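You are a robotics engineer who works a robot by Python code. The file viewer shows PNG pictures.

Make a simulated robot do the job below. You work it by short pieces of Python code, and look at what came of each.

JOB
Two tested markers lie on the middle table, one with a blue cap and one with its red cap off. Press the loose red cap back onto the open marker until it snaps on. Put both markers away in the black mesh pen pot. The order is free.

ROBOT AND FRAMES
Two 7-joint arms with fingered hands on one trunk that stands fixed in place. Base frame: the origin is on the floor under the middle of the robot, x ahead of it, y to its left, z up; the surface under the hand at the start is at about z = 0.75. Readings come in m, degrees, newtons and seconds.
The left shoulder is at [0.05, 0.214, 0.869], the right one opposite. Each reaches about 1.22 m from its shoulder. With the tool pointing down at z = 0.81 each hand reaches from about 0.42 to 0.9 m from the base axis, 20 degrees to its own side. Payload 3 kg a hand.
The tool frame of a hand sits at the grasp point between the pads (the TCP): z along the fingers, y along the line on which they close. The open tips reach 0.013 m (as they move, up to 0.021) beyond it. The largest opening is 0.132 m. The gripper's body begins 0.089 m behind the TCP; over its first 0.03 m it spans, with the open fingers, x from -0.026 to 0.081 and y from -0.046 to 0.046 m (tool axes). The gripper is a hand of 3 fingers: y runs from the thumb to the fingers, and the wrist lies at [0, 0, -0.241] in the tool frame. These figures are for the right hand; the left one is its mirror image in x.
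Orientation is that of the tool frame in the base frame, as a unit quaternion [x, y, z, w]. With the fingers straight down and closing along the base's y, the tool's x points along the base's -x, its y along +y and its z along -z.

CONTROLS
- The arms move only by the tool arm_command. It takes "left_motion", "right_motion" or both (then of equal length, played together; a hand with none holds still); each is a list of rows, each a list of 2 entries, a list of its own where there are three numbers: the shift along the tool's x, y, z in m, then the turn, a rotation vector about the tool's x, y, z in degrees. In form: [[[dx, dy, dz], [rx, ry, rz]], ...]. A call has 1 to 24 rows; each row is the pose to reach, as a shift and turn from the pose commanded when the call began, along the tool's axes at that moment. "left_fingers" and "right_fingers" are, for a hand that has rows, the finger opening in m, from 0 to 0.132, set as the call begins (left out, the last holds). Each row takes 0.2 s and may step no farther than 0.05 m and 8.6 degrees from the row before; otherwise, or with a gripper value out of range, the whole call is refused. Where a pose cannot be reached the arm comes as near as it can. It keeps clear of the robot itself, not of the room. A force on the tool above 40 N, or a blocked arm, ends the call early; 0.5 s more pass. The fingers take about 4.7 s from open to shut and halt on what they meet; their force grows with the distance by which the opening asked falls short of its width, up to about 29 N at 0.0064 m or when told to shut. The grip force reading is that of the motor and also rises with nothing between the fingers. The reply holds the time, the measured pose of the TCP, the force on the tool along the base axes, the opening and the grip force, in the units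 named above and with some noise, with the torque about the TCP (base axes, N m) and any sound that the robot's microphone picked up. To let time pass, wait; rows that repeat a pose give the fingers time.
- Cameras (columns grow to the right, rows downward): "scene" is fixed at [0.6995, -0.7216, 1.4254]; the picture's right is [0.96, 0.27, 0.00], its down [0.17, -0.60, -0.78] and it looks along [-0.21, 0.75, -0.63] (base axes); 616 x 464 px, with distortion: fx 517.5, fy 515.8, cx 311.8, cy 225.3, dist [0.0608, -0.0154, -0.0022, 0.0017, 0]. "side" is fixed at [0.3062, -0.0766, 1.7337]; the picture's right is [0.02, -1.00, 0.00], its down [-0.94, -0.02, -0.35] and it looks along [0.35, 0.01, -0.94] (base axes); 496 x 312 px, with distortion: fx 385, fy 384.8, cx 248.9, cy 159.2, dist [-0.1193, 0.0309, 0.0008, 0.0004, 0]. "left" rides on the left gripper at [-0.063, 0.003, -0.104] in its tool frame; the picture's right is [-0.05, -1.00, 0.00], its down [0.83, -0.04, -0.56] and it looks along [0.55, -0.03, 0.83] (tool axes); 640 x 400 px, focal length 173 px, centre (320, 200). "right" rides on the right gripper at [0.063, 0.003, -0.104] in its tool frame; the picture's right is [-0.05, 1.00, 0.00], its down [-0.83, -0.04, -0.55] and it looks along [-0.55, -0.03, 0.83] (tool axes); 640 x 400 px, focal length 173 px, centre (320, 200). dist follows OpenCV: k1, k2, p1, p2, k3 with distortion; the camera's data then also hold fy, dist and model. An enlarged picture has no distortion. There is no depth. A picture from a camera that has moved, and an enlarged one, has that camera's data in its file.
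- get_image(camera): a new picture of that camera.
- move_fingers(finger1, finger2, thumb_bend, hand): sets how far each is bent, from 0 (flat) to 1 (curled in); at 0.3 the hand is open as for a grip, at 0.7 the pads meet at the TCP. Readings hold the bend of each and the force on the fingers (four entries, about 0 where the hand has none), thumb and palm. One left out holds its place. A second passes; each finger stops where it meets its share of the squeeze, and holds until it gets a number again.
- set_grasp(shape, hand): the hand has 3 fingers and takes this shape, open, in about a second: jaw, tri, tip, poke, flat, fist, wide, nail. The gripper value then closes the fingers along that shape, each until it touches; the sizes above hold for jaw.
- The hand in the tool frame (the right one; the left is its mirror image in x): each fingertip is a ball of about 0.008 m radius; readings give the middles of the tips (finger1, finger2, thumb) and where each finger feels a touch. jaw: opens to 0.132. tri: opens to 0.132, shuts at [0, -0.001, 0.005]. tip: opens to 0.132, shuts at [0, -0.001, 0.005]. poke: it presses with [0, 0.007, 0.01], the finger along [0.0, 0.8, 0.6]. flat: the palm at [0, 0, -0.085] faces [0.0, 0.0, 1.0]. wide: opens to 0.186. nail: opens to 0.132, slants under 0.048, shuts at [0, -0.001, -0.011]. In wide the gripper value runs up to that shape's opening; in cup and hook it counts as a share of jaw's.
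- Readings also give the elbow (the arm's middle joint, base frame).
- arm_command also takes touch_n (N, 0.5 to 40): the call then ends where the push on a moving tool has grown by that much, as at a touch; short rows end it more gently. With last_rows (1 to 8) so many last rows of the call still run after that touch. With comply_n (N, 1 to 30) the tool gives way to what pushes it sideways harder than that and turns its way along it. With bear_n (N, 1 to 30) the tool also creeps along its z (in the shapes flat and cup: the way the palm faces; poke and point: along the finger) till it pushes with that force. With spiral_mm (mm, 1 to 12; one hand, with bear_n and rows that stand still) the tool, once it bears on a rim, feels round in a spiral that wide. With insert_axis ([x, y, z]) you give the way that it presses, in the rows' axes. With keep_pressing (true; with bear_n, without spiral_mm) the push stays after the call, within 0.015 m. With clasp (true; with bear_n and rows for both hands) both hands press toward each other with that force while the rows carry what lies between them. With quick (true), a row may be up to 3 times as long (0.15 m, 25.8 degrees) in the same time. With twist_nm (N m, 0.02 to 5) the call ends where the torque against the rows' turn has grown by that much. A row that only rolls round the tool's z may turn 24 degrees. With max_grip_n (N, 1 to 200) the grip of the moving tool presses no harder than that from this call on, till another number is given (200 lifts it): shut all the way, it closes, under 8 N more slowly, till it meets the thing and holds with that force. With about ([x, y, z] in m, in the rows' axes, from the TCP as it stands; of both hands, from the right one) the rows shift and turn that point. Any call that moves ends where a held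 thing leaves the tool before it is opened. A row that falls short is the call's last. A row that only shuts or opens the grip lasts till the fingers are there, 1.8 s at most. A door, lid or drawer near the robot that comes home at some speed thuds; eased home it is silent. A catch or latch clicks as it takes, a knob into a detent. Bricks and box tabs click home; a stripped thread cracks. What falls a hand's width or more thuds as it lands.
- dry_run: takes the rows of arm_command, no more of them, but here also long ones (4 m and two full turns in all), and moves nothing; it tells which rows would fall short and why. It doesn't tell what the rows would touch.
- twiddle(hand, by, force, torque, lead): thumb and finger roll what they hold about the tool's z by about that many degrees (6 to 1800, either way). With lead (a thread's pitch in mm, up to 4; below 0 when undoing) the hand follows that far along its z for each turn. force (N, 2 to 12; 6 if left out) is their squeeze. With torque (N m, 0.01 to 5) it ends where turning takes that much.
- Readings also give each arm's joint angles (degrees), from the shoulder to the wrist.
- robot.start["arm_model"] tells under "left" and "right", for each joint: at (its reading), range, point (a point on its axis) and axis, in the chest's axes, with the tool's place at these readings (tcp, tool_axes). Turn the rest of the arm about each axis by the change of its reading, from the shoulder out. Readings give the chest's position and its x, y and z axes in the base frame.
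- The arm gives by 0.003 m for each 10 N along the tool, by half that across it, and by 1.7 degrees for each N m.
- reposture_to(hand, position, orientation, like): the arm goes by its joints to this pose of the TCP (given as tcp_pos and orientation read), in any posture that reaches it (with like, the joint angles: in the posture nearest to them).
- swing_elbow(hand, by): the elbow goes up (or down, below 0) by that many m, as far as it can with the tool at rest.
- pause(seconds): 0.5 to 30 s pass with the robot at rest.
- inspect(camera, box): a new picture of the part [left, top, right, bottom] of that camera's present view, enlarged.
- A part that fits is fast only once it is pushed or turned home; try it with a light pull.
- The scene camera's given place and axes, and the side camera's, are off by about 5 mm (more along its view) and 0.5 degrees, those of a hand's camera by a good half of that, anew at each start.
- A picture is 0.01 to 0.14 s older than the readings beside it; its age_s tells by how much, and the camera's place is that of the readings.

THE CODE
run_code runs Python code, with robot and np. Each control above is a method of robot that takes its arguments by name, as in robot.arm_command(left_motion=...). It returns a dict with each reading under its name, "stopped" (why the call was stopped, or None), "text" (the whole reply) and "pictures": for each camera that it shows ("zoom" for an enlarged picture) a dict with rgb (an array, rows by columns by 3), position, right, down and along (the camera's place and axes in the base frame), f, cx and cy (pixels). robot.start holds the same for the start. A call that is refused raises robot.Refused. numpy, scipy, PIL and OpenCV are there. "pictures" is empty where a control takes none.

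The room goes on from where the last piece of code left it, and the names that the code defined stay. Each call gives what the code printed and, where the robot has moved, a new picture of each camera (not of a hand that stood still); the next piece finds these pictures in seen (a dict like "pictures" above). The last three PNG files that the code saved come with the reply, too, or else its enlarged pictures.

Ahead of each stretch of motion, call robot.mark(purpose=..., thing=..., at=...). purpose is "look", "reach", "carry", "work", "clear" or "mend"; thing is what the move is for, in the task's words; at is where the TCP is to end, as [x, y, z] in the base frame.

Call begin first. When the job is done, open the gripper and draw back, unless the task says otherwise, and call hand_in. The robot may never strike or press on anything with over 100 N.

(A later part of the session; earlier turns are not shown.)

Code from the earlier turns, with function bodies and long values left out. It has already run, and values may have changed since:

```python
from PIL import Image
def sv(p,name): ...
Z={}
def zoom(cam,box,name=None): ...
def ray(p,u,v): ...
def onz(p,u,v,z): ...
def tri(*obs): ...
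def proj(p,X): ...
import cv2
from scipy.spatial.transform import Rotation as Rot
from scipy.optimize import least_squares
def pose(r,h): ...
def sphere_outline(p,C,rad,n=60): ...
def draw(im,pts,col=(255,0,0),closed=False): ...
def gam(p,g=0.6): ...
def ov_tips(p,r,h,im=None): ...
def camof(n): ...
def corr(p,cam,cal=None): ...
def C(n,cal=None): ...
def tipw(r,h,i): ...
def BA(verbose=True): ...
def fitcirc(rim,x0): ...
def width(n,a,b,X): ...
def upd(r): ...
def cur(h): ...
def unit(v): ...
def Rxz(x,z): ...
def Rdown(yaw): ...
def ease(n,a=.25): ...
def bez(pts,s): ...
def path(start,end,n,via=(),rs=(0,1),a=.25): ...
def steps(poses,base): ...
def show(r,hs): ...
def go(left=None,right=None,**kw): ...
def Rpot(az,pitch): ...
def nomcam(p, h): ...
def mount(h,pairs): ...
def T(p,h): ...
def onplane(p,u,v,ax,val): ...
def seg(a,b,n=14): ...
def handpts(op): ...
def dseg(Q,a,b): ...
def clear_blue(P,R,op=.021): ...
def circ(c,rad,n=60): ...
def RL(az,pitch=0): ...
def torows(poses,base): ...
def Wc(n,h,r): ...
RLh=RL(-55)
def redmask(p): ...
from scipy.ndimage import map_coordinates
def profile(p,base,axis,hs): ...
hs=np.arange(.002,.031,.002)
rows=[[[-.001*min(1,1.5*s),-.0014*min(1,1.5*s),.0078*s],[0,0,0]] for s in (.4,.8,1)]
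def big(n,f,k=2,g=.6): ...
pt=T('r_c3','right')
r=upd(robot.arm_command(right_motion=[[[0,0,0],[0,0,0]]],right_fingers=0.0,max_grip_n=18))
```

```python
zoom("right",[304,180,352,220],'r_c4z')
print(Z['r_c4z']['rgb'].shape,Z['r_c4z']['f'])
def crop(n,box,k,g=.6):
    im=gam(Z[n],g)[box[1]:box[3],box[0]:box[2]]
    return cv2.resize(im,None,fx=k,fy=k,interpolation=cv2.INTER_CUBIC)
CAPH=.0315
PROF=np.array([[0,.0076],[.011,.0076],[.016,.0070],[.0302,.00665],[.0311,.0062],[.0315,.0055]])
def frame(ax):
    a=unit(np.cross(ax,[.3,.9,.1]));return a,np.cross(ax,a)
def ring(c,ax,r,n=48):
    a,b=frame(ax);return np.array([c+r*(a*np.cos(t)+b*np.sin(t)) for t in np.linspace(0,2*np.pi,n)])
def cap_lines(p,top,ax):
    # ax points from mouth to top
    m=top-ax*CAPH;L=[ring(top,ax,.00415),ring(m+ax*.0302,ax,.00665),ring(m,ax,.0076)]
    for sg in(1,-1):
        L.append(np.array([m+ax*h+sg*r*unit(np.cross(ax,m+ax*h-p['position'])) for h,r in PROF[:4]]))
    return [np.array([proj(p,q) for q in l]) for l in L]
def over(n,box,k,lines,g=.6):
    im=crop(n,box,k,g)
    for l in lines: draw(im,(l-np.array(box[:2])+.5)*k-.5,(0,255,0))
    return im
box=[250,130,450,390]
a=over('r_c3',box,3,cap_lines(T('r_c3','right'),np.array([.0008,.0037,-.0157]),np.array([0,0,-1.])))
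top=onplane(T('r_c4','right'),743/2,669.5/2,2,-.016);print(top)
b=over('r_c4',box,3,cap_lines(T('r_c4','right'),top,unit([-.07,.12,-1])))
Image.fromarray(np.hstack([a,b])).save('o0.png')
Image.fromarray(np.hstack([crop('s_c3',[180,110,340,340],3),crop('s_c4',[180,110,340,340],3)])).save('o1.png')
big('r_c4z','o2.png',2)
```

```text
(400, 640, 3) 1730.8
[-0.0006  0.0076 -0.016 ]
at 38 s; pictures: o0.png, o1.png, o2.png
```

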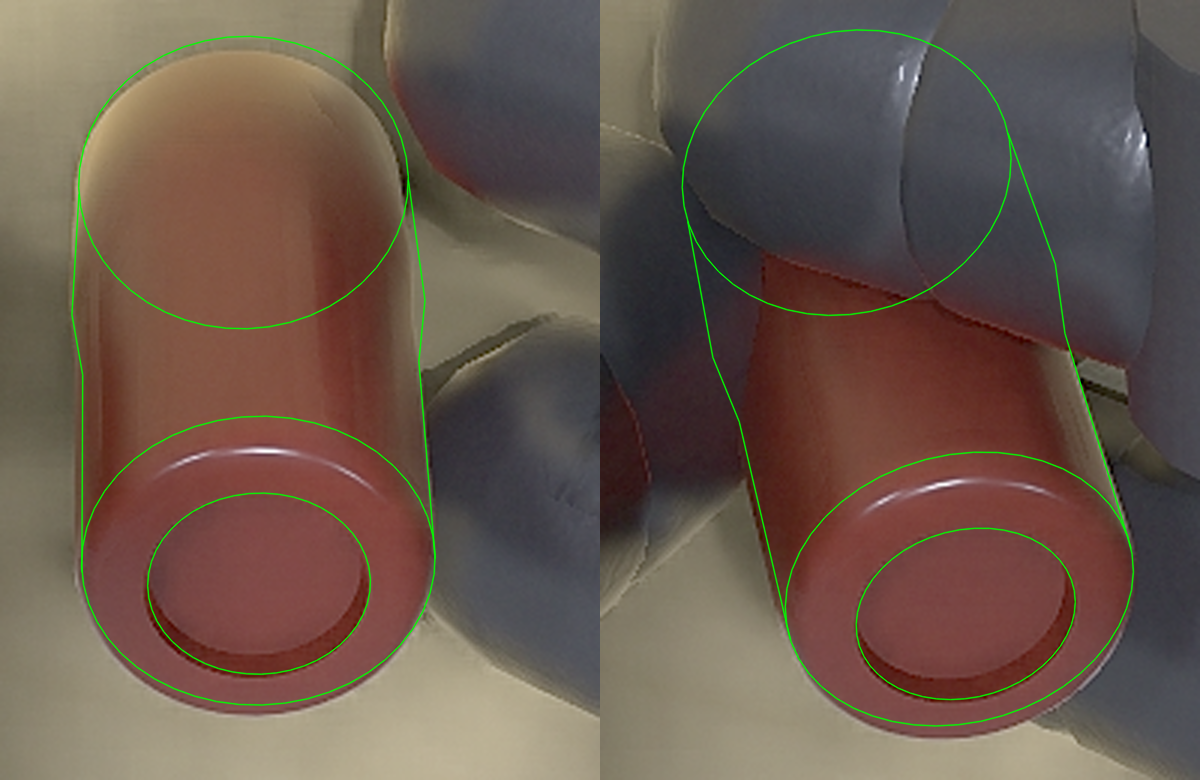

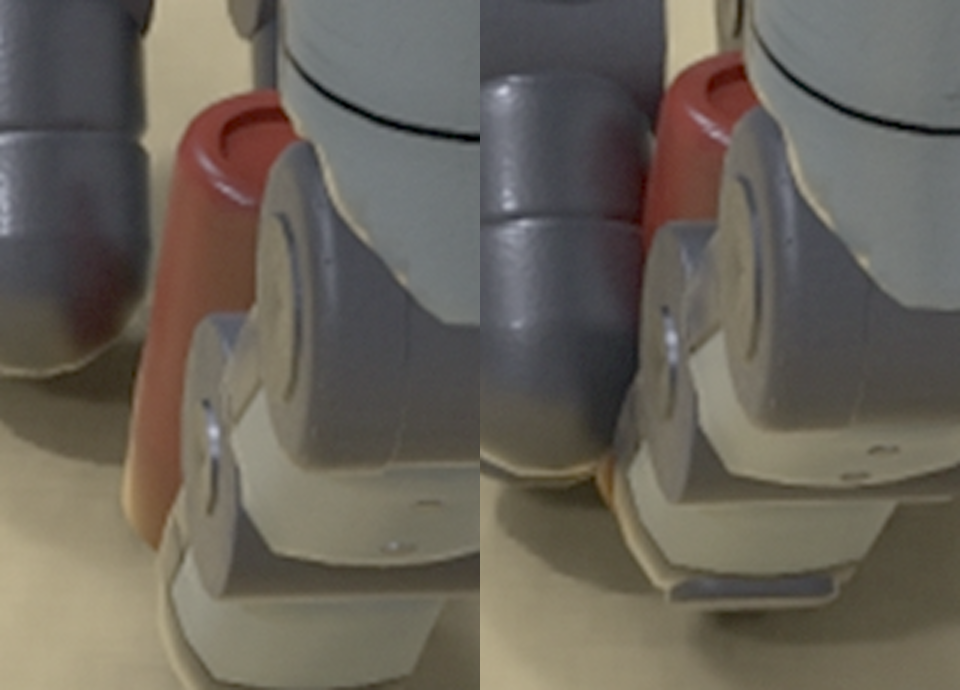

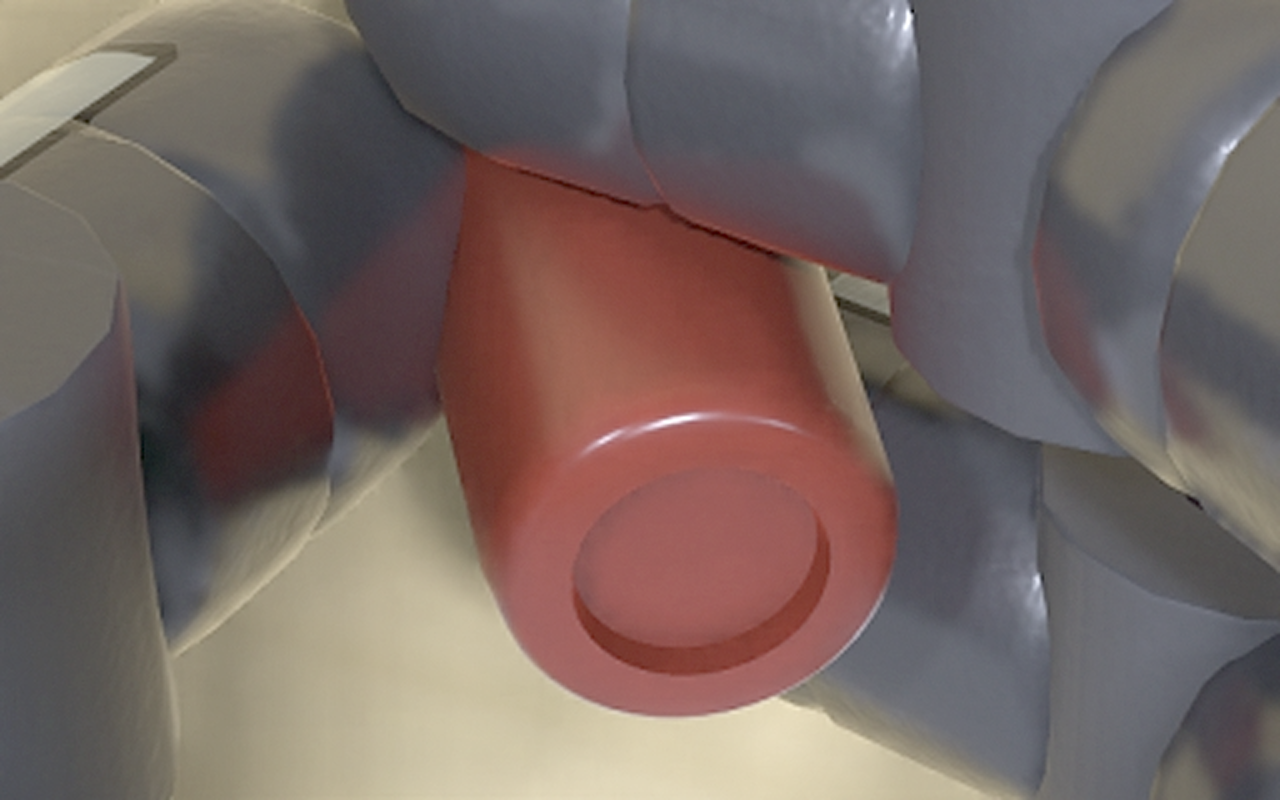

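```python
CAX=unit([-.04,.12,-1]);CTOP=np.array([-.0008,.0075,-.016]);CM=CTOP-CAX*.031
# marker profile from the left camera (left tool frame)
pt=T('l_c1','left');ZM=.0078
edges=[(95,326,328),(103,316,338),(112,313,340),(153,311,338),(154,303,345),(205,286,353),(238,283,352),(246,281,354),(254,282,352),(268,281,350),(272,270,361),(340,267,357)]
for v,u0,u1 in edges:
    a=onplane(pt,u0,v,2,ZM);b=onplane(pt,u1,v,2,ZM);print((a+b)/2,np.linalg.norm(a-b)/2)
MPROF=np.array([[0,0.0003],[.001,.0014],[.002,.0018],[.008,.0019],[.0081,.0028],[.015,.0047],[.0195,.0050],[.0205,.0053],[.0215,.0050],[.0245,.0050],[.0246,.0070],[.133,.0070]])
def mk_lines(p,tip,ax,upto=.133):
    # ax points from rear to nib
    L=[]
    for sg in(1,-1):
        L.append(np.array([tip-ax*min(h,upto)+sg*r*unit(np.cross(ax,tip-ax*h-p['position'])) for h,r in MPROF]))
    for i in(4,7,10): L.append(ring(tip-ax*MPROF[i,0],ax,MPROF[i,1]))
    return [np.array([proj(p,q) for q in l]) for l in L]
zoom("right",[250,115,390,220],'r_c5')
ims=[over('r_c5',[160,0,480,400],1.3,mk_lines(T('r_c5','right'),CM-CAX*g,CAX)+cap_lines(T('r_c5','right'),CTOP,CAX)) for g in(.004,.02,.04)]
Image.fromarray(np.hstack(ims)).save('o0.png')
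```

```text
[-0.0619 -0.0009  0.0078] 0.00014758801142036355
[-0.0609 -0.0009  0.0078] 0.0016324049102646424
[-0.0598 -0.001   0.0078] 0.0020158787913176967
[-0.0543 -0.0011  0.0078] 0.002074728513625492
[-0.0542 -0.001   0.0078] 0.0032296382326906293
[-0.0469 -0.0009  0.0078] 0.005346193444779158
[-0.042  -0.0009  0.0078] 0.0056434532783575225
[-0.0407 -0.001   0.0078] 0.006007059577159083
[-0.0395 -0.001   0.0078] 0.005795538997030535
[-0.0372 -0.001   0.0078] 0.005774710098638807
[-0.0366 -0.001   0.0078] 0.007639639238262573
[-0.0249 -0.0012  0.0078] 0.007977674696178567
at 38 s; pictures: o0.png
```

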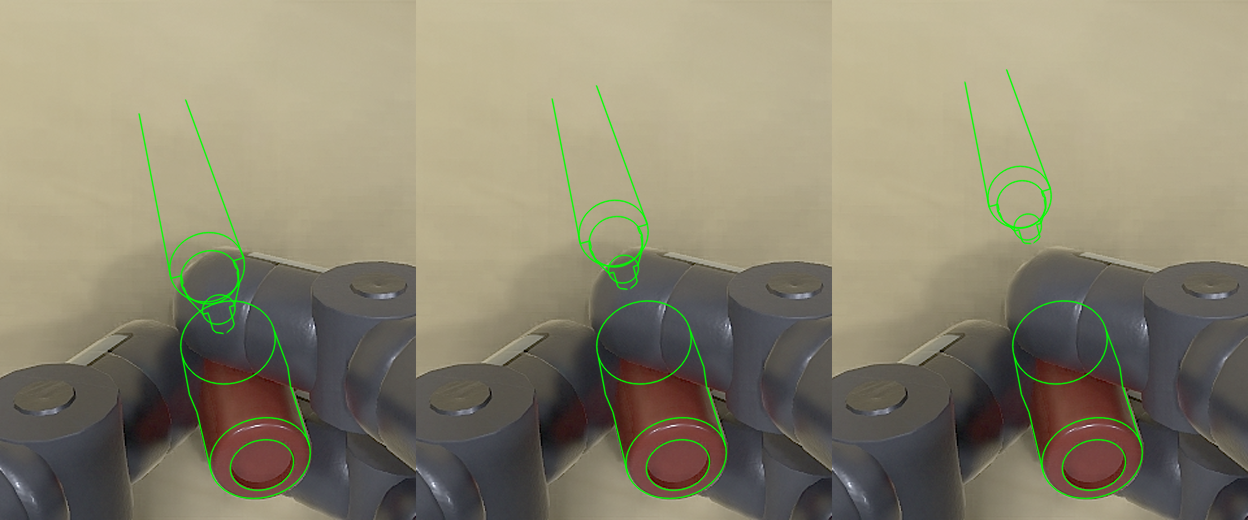

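```python
MPROF=np.array([[0,0.0003],[.001,.0016],[.002,.0020],[.0077,.00205],[.0078,.0032],[.015,.0053],[.020,.0056],[.0212,.0059],[.0224,.0057],[.0250,.0057],[.0251,.0076],[.134,.0076]])
MTIP=np.array([-.0619,-.0007,.0078]);MAX_=np.array([-1.,0,0])
def align(R,a_tool,a_world):
    a=R@a_tool;v=np.cross(a,a_world);return Rot.from_rotvec(unit(v)*np.arcsin(np.linalg.norm(v))).as_matrix()@R
sl,sr=cur('left'),cur('right')
NIB=np.array([.648,.105,.937])
HM=NIB-RLh@MTIP
RR=align(sr[1],CAX,[0,0,1]);PR=NIB+[0,0,.020]-RR@CM
pr=path(sr,(PR,RR),13,via=[sr[0]+[0,0,.1]],rs=(.1,1),a=.3)+[(PR,RR)]*5
pl=[sl]*7+path(sl,(HM,RLh),11,a=.35)
print(steps(pl,sl),steps(pr,sr),HM,PR)
def body(h,op):
    H=list(handpts(op));sg=1 if h=='right' else -1
    H+=[np.r_[0,0,z,.05] for z in(-.125,-.16,-.2)]+[np.r_[sg*.07,0,-.115,.03]]
    if h=='left': H+=[np.r_[q,.0076] for q in seg(MTIP+[.005,0,0],MTIP+[.134,0,0],14)]
    return np.array(H)
def gap(L,Rr,ol=.011,orr=.004):
    a,b=body('left',ol),body('right',orr);A=L[0]+a[:,:3]@L[1].T;B=Rr[0]+b[:,:3]@Rr[1].T
    return (np.linalg.norm(A[:,None]-B[None],axis=2)-a[:,3][:,None]-b[:,3][None]).min()
g=np.array([gap(a,b) for a,b in zip(pl,pr)]);print(g)
d=robot.dry_run(left_motion=torows(pl+[pl[-1]],sl),right_motion=torows(pr+[(PR-[0,0,.055],RR)],sr))['text'];print(d)
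assert 'every row' in d and g.min()>.012
robot.mark(purpose="carry",thing="red cap",at=PR.round(4).tolist())
r=go(left=pl,right=pr);B5=r
zoom("left",[248,20,408,120],'l_m1')
zoom("right",[250,115,390,220],'r_m1')
zoom("scene",[365,75,465,150],'s_m1')
big('l_m1','o0.png',2);big('r_m1','o1.png',2);big('s_m1','o2.png',1.5)
```

```text
(np.float64(0.015250321113301572), np.float64(0.03638595904457599)) (np.float64(0.02136785587588246), np.float64(0.8129259966591756)) [0.6441 0.1118 0.8751] [0.6496 0.0997 0.9712]
[0.0383 0.0399 0.0373 0.0322 0.0266 0.0253 0.0325 0.0439 0.0554 0.0555 0.0478 0.0418 0.0334 0.0238 0.0186 0.0183 0.0199 0.0191]
every row is in reach
left fingertips at the last pose, as now bent (base frame): [[0.658, 0.114, 0.887], [0.658, 0.114, 0.863], [0.637, 0.102, 0.875]]
right fingertips at the last pose, as now bent (base frame): [[0.639, 0.101, 0.912], [0.66, 0.114, 0.912], [0.654, 0.093, 0.911]]
t 41.9 stopped None
left {'tcp_pos': [0.6452, 0.1124, 0.8746], 'orientation': [0.326, 0.627, -0.326, 0.628], 'contact_force': [0.2, -0.7, 0.3], 'wrist_torque': [0.03, -0.01, -0.02], 'opening': 0.0105, 'gripper_force': 29.3, 'shape': 'jaw', 'bend': [0.68, 0.68, 0.67], 'finger forces': [12.9, 12.7, 0.1, 0.0, 26.3, 0.0], 'fingertips': [[-0.0116, 0.0124, 0.0034], [0.0114, 0.0123, 0.0048], [-0.0005, -0.0136, 0.0039]], 'touch': [[-0.012, 0.0073, 0.0055], [0.0118, 0.0072, 0.0064], [-0.0001, -0.0082, 0.0053]], 'joint angles': [9.3, 18.5, 30.1, 29.8, 62.0, 19.8, -84.9], 'elbow': [0.3761, 0.4645, 1.0705]}
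right {'tcp_pos': [0.6521, 0.0998, 0.9701], 'orientation': [-0.154, 0.986, 0.06, 0.01], 'contact_force': [0.1, 0.3, -0.8], 'wrist_torque': [-0.01, 0.02, 0.0], 'opening': 0.0025, 'gripper_force': 18.2, 'shape': 'jaw', 'bend': [0.72, 0.69, 0.69], 'finger forces': [8.7, 15.6, 0.0, 0.0, 14.5, 0.0], 'fingertips': [[0.0116, 0.0042, 0.0047], [-0.012, 0.0095, 0.0048], [-0.0007, -0.0071, 0.0032]], 'touch': [[0.0063, 0.0038, 0.0032], [-0.0084, 0.007, 0.0051], [-0.0016, -0.0024, 0.0037]], 'joint angles': [-11.0, 14.6, -9.4, 12.5, 20.1, 27.4, -85.5], 'elbow': [0.4308, -0.0352, 1.3307]}
  > left joints allow a turn about the tool's z of: [90.0, -260.0]
  > right joints allow a turn about the tool's z of: [250.0, -80.0]
at 42 s; pictures: scene, right, left, side, o0.png, o1.png, o2.png
```

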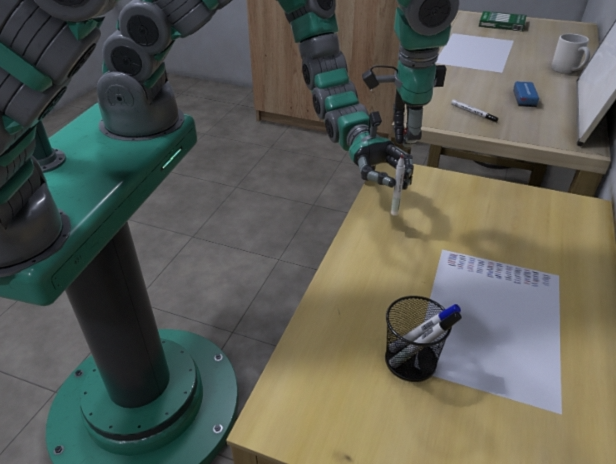

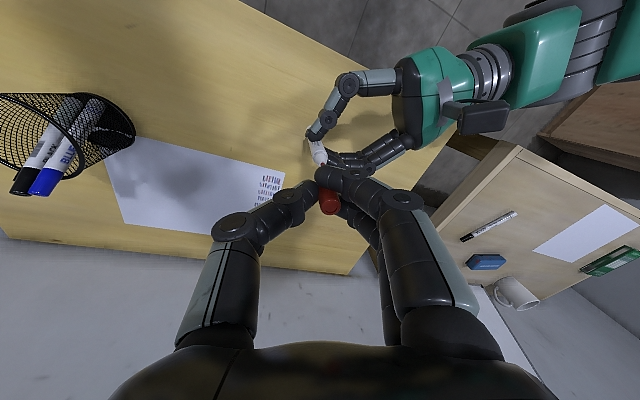

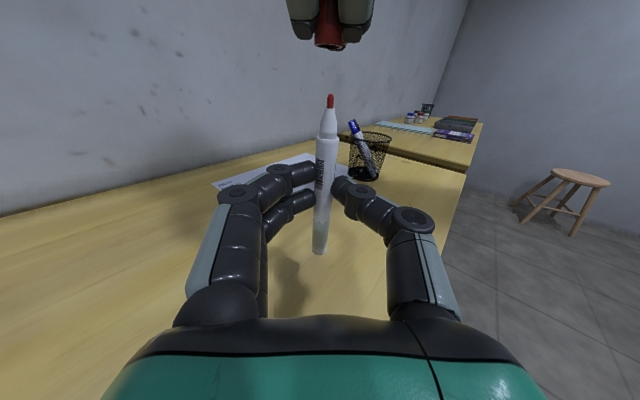

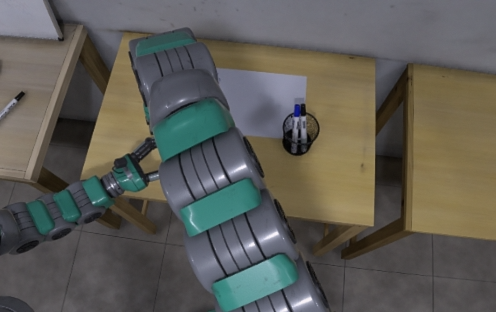

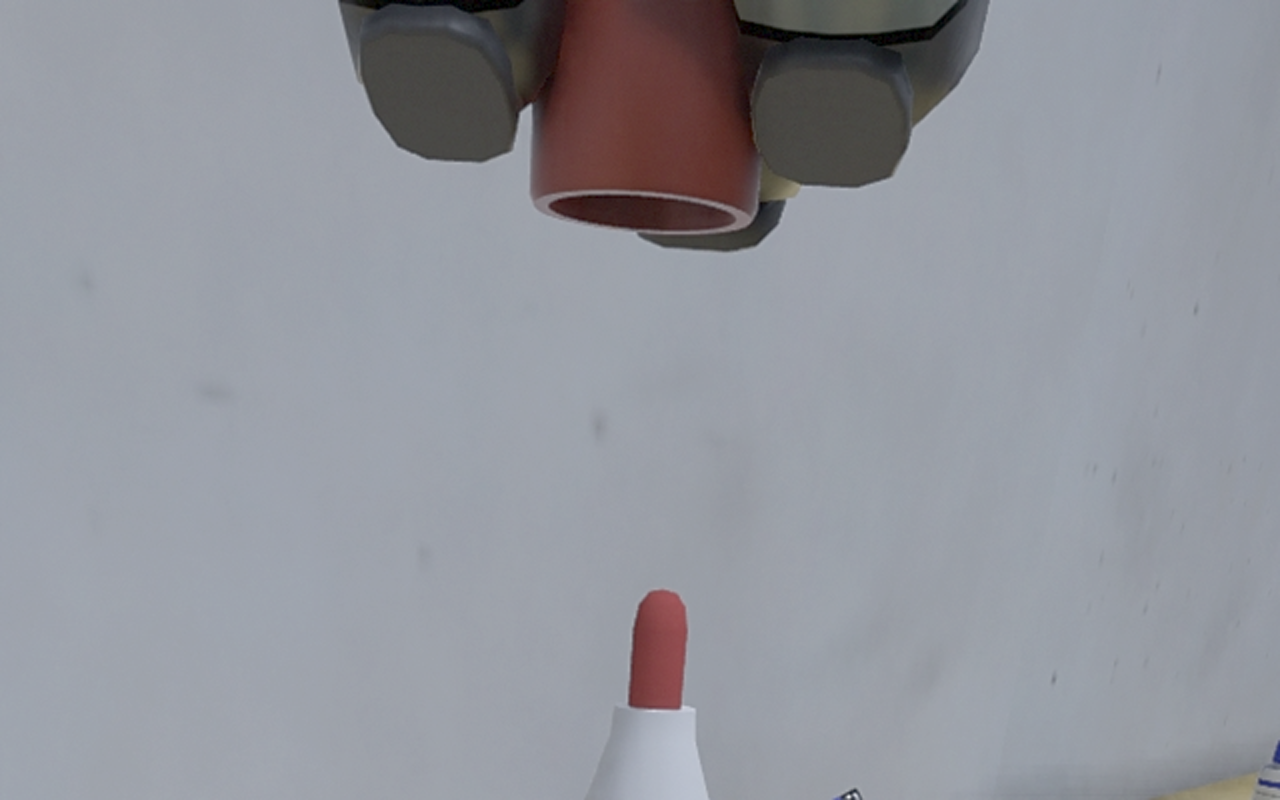

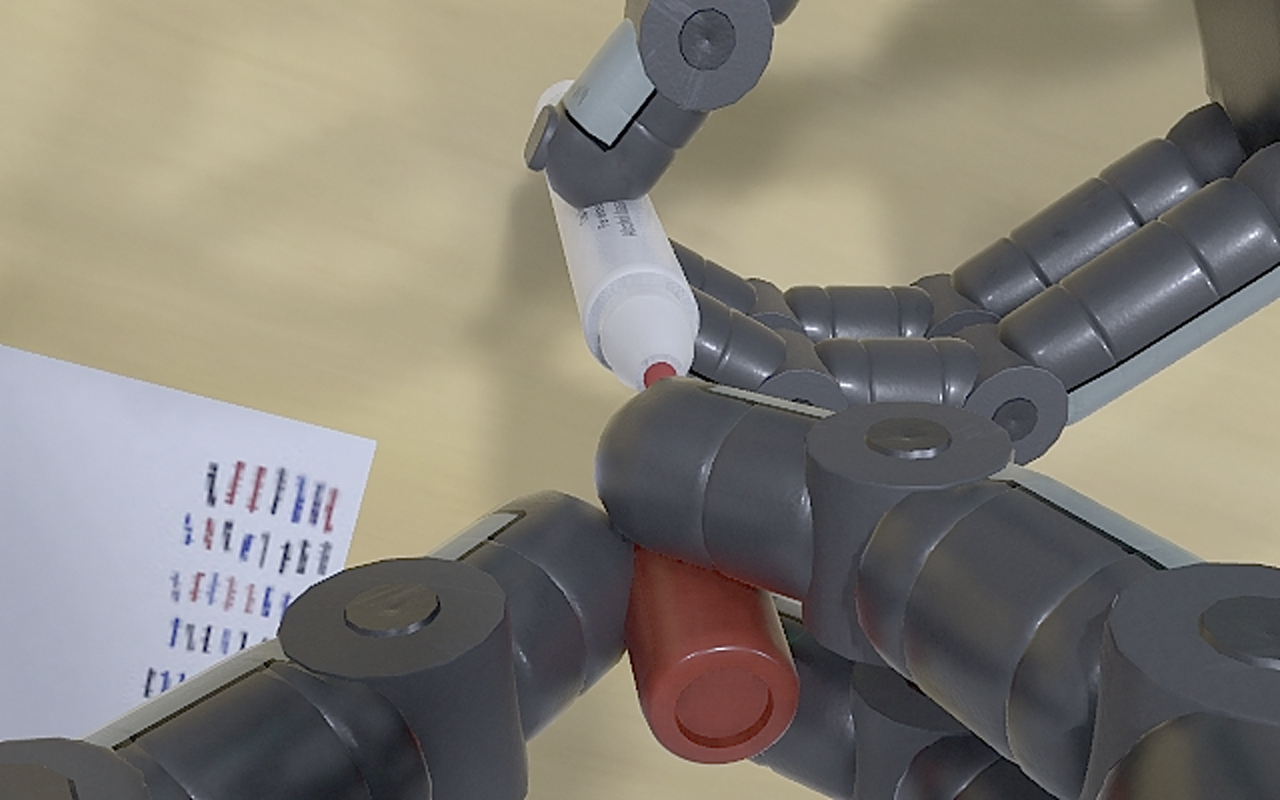

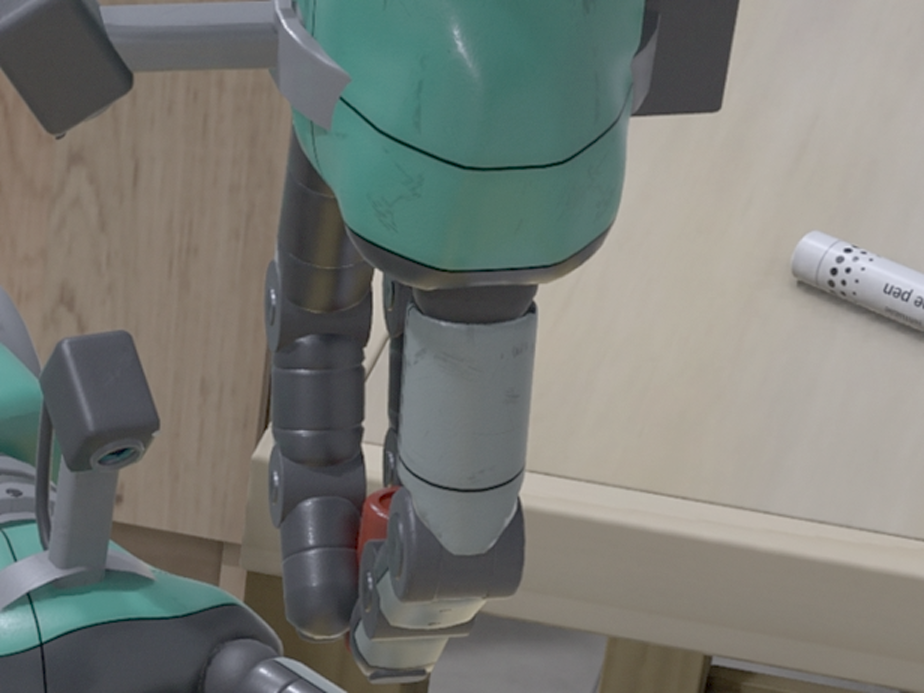

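```python
zoom("left",[276,0,382,66],'l_m2')
big('l_m2','o0.png',2)
p=T('l_m2','left');a=Z['l_m2']['rgb'].astype(float)
g=a[...,1]
# inner edge of the mouth: walk out from the dark middle
c0=np.array([(248+642/8-276),(20+212/8)])*640/106
pts=[]
for t in np.linspace(0,2*np.pi,60,endpoint=False):
    d=Rot.from_euler('z',3,degrees=True).apply([72*np.cos(t),13*np.sin(t),0])[:2]
    s=np.linspace(.7,1.25,111);q=c0+s[:,None]*d
    v=map_coordinates(g,[q[:,1],q[:,0]],order=3);i=np.argmax(np.gradient(v));pts.append(q[i])
pts=np.array(pts)
def fit_ring(p,pts,zfix,x0):
    def res(x):
        c=np.array([x[0],x[1],zfix]);n=unit([-1,x[2],x[3]])
        rg=np.array([proj(p,q) for q in ring(c,n,x[4],200)]);out=[]
        for u in pts:
            A=rg[:-1];D=rg[1:]-A;t=np.clip(((u-A)*D).sum(1)/(D*D).sum(1),0,1)
            out.append(np.linalg.norm(A+t[:,None]*D-u,axis=1).min())
        return out
    return least_squares(res,x0,x_scale=[.001,.001,.01,.01,.001],loss='soft_l1',f_scale=.4)
c=onplane(p,*c0,2,.0078)
s=fit_ring(p,pts,.0078,[c[0],c[1],0,0,.006]);print(s.x,np.mean(s.fun))
mc=np.array([s.x[0],s.x[1],.0078]);mn=unit([-1,s.x[2],s.x[3]])
im=over('l_m2',[180,0,460,330],3,cap_lines(p,mc+mn*CAPH,mn)+[np.array([proj(p,q) for q in ring(mc,mn,s.x[4])])])
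Image.fromarray(im).save('o1.png')
(PL,RLm),(PRm,RRm)=cur('left'),cur('right')
def L2R(x): return RRm.T@(PL+RLm@x-PRm)
print('cap axis in right tool (left cam)',RRm.T@RLm@mn,'mouth',L2R(mc),'assumed',CAX,CM)
print('marker in right tool',L2R(MTIP),RRm.T@RLm@MAX_)
zoom("right",[272,120,378,186],'r_m2');zoom("right",[266,150,378,220],'r_m3')
a=over('r_m2',[170,20,400,300],3,mk_lines(T('r_m2','right'),L2R(MTIP),RRm.T@RLm@MAX_))
b=over('r_m3',[250,110,450,390],3,cap_lines(T('r_m3','right'),CTOP,RRm.T@RLm@mn))
Image.fromarray(np.hstack([a,b])).save('o2.png')
```

```text
[-0.0829  0.0016 -0.0097 -0.0018  0.0062] 0.1888722883963147
cap axis in right tool (left cam) [-0.0274  0.1151 -0.993 ] mouth [-0.0006  0.0057  0.0134] assumed [-0.0397  0.1191 -0.9921] [0.0004 0.0038 0.0148]
marker in right tool [0.0024 0.0026 0.034 ] [-0.0372  0.1163 -0.9925]
at 42 s; pictures: o0.png, o1.png, o2.png
```

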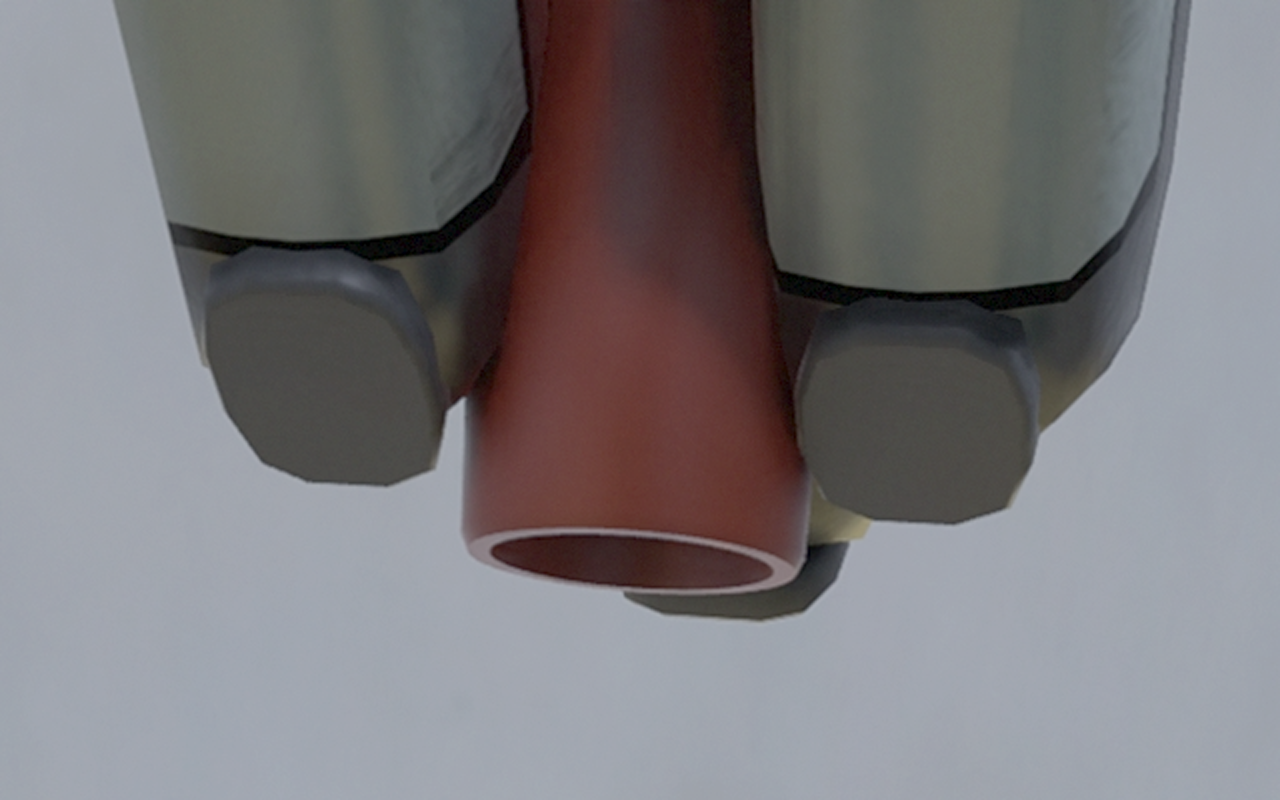

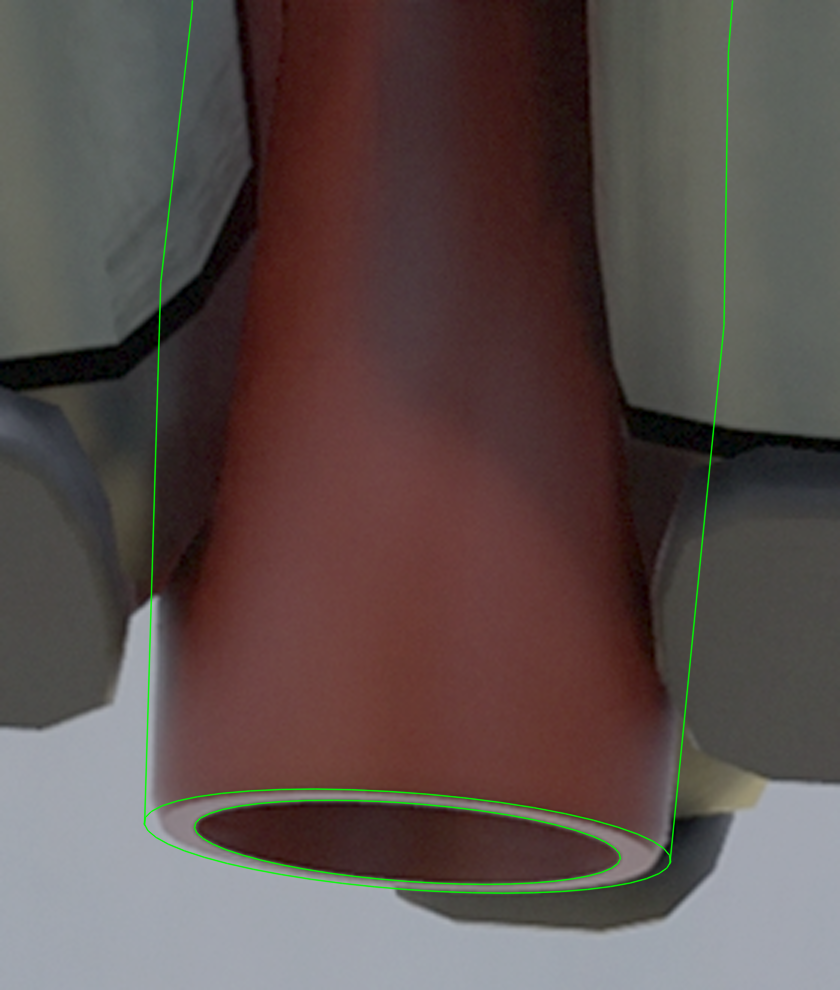

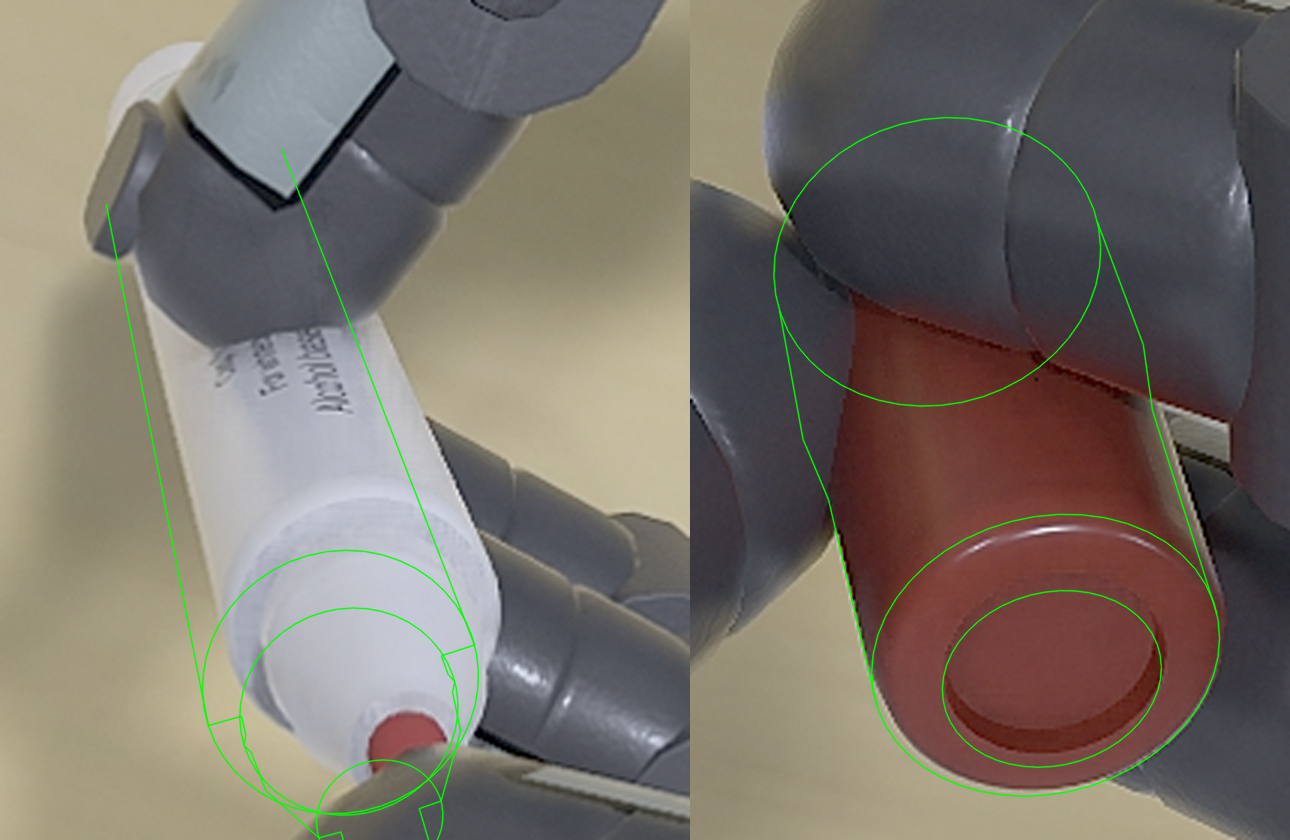

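```python
pr_=T('r_m3','right')
CAX=unit(RRm.T@RLm@mn+[0,.003,0])
CTOP=onplane(pr_,250+(1056-690)/3,110+665/3,2,-.0163);CM=CTOP-CAX*.031;print(CTOP,CM)
ma=RRm.T@RLm@MAX_
pm=T('r_m2','right')
def solve_off(pm,uv,back,dyl,gapx):
    # marker point lies 'back' below the nib; unknown offset dz along left tool z
    def f(x):
        X=CM+RRm.T@RLm@np.array([gapx+back,-dyl,-x[0]])
        o,d=ray(pm,*uv);n=unit(np.cross(d,ma));return [(X-o)@n*1000]
    x=least_squares(f,[0]).x[0]
    return x,proj(pm,CM+RRm.T@RLm@np.array([gapx+back,-dyl,-x]))-uv
dyl=mc[1]+.001;gx=MTIP[0]-mc[0]
print(solve_off(pm,(170+364/3,20+622/3),.0251,dyl,gx),solve_off(pm,(170+408/3,20+748/3),.0078,dyl,gx))
dzl=solve_off(pm,(170+408/3,20+748/3),.0078,dyl,gx)[0]
tipR=CM+RRm.T@RLm@np.array([gx,-dyl,-dzl])
a=over('r_m2',[170,20,400,300],3,mk_lines(pm,tipR,ma))
b=over('r_m3',[250,110,450,390],3,cap_lines(pr_,CTOP,CAX))
Image.fromarray(np.hstack([a,b])).save('o2.png')
print('cap must move by',RLm@[0,-dyl,-dzl],gx)
```

```text
[ 0.0001  0.0077 -0.0163] [0.0009 0.004  0.0145]
(np.float64(0.0034655679176650986), array([0.2005, 0.5713])) (np.float64(0.0036495871175976744), array([0.3896, 1.1577]))
cap must move by [-0.0043  0.0015 -0.    ] 0.02096362537172168
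at 42 s; pictures: o2.png
```

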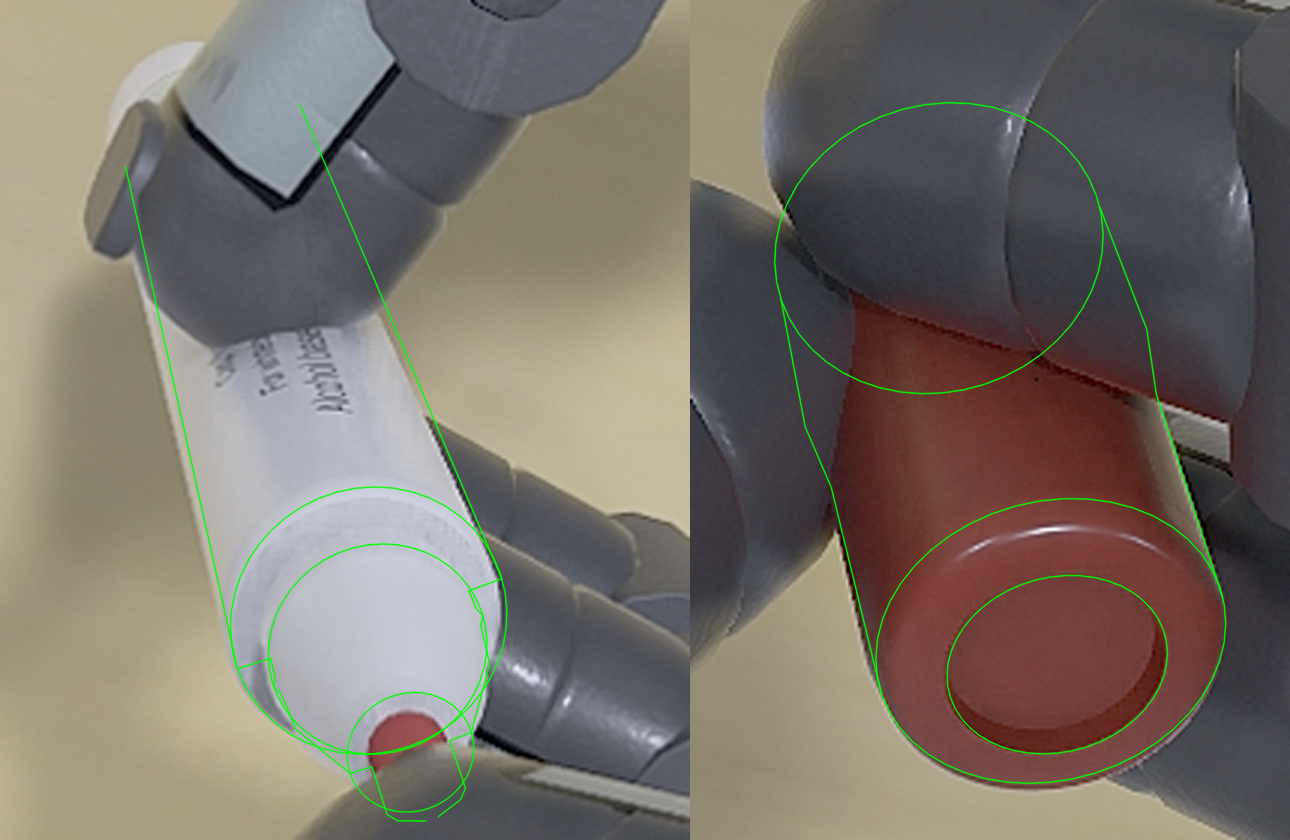

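```python
sr=cur('right')
dl=np.array([-.0042,.0014,0])
Rn=align(sr[1],CAX,RLm@MAX_)
Pn=sr[0]+sr[1]@CM+dl+[0,0,-.029]-Rn@CM
robot.mark(purpose="work",thing="red cap onto the open marker",at=(Pn-[0,0,.018]).round(4).tolist())
r=go(right=path(sr,(Pn,Rn),7,via=[Pn+[0,0,.024],Pn+[0,0,.014]],a=.35));B6=r
zoom("left",[276,80,382,146],'l_m4');zoom("right",[266,130,394,210],'r_m4')
big('l_m4','o0.png',2);big('r_m4','o1.png',2)
```

```text
t 43.6 stopped None
right {'tcp_pos': [0.648, 0.1027, 0.9404], 'orientation': [-0.154, 0.986, 0.06, 0.005], 'contact_force': [0.0, -0.6, 0.2], 'wrist_torque': [-0.01, 0.02, 0.0], 'opening': 0.0021, 'gripper_force': 18.1, 'shape': 'jaw', 'bend': [0.71, 0.69, 0.69], 'finger forces': [8.7, 16.4, 0.0, 0.0, 14.5, 0.0], 'fingertips': [[0.0116, 0.0042, 0.0047], [-0.012, 0.0095, 0.0048], [-0.0007, -0.0071, 0.0032]], 'touch': [[0.0061, 0.0043, 0.0038], [-0.0076, 0.0066, 0.0047], [-0.0011, -0.0023, 0.0039]], 'joint angles': [-11.6, 14.7, -9.6, 13.6, 20.6, 25.9, -86.1], 'elbow': [0.4353, -0.0295, 1.3128]}
  > right joints allow a turn about the tool's z of: [250.0, -80.0]
at 44 s; pictures: scene, right, left, side, o0.png, o1.png
```

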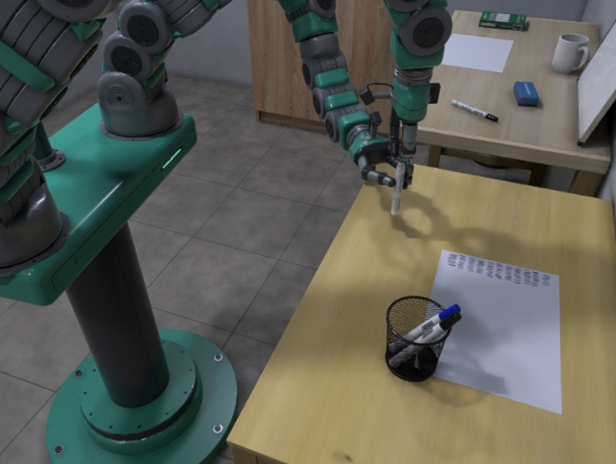

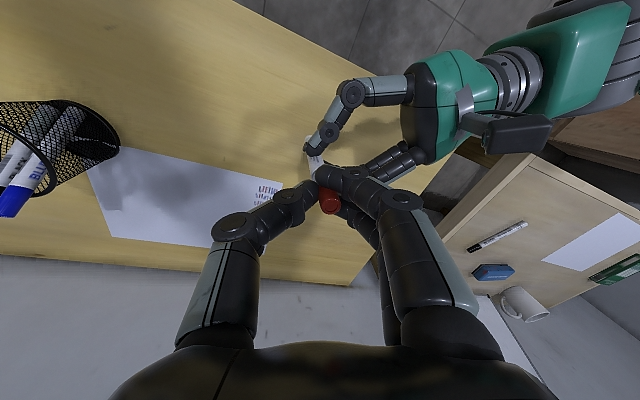

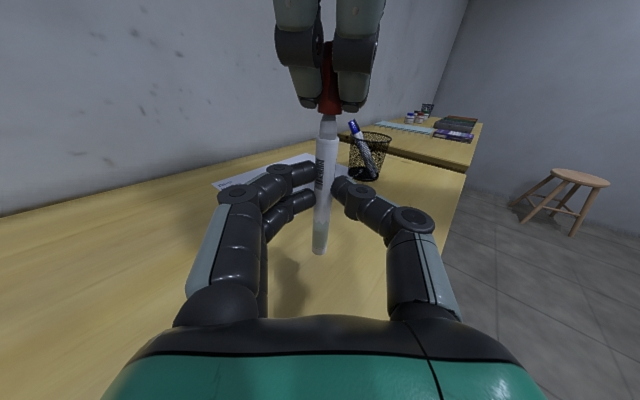

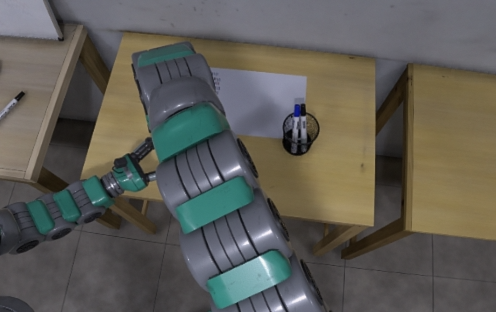

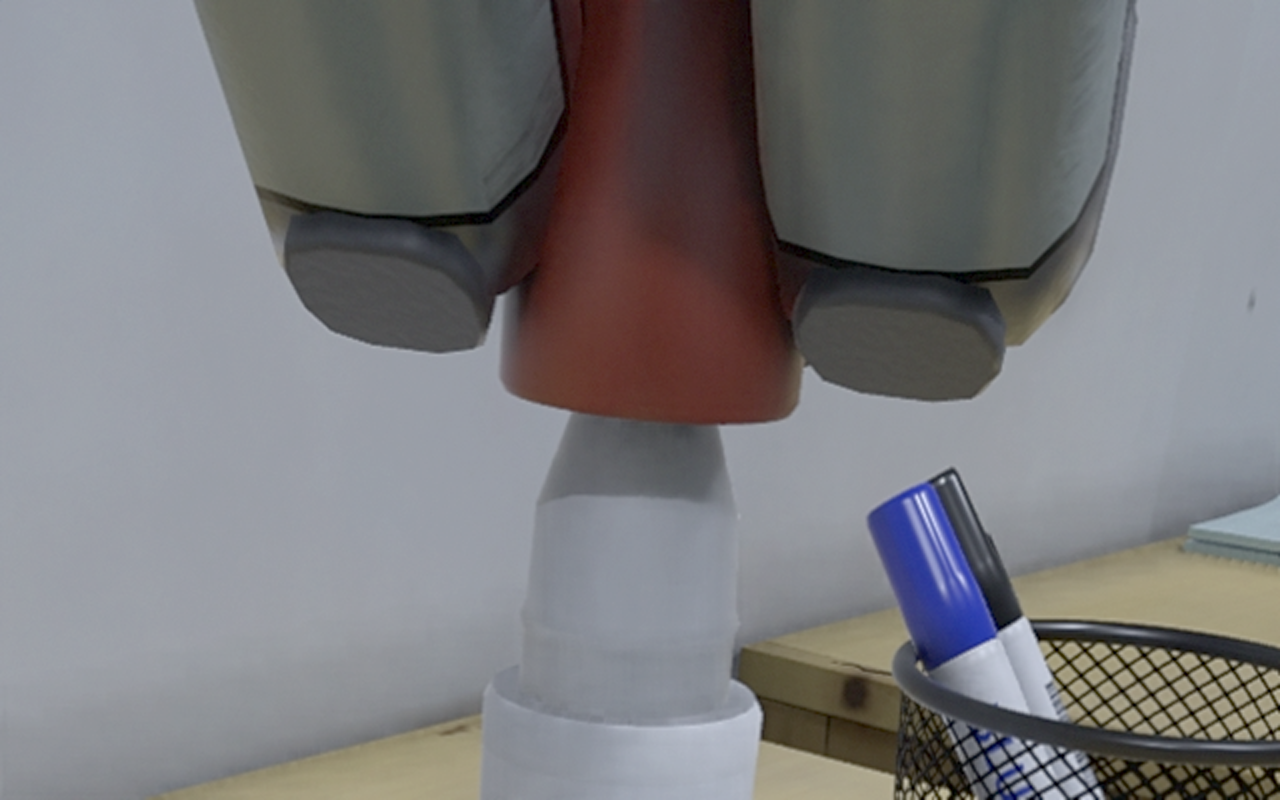

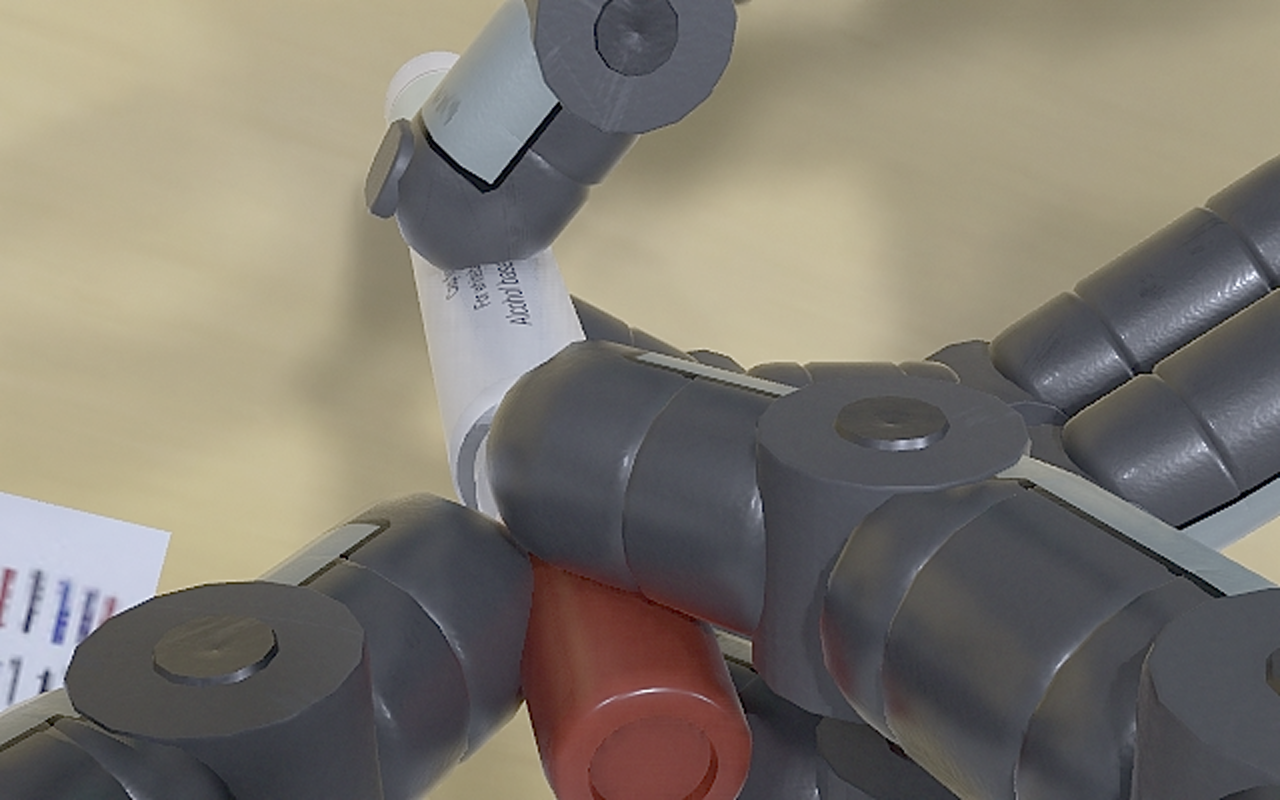

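```python
p=T('l_m4','left')
a=onplane(p,499/2,372/2,2,.0078);b=onplane(p,800/2,398/2,2,.0078);print('cap',(a+b)/2,np.linalg.norm(a-b))
a=onplane(p,484/2,692/2,2,.0078);b=onplane(p,762/2,712/2,2,.0078);print('shoulder',(a+b)/2,np.linalg.norm(a-b))
a=onplane(p,537/2,505/2,2,.0078);b=onplane(p,738/2,517/2,2,.0078);print('nose',(a+b)/2,np.linalg.norm(a-b))
RRm=cur('right')[1];ma=RRm.T@RLm@MAX_
pm=T('r_m4','right')
Image.fromarray(over('r_m4',[170,10,400,400],2.5,mk_lines(pm,CM+ma*.009,ma)+cap_lines(pm,CTOP,CAX))).save('o0.png')
print(ma,CAX)
```

```text
cap [-0.0524 -0.0017  0.0078] 0.015562820986828055
shoulder [-0.0366 -0.0015  0.0078] 0.015527683987789037
nose [-0.0464 -0.0015  0.0078] 0.010688761963742532
[-0.0274  0.1178 -0.9927] [-0.0274  0.118  -0.9926]
at 44 s; pictures: o0.png
```

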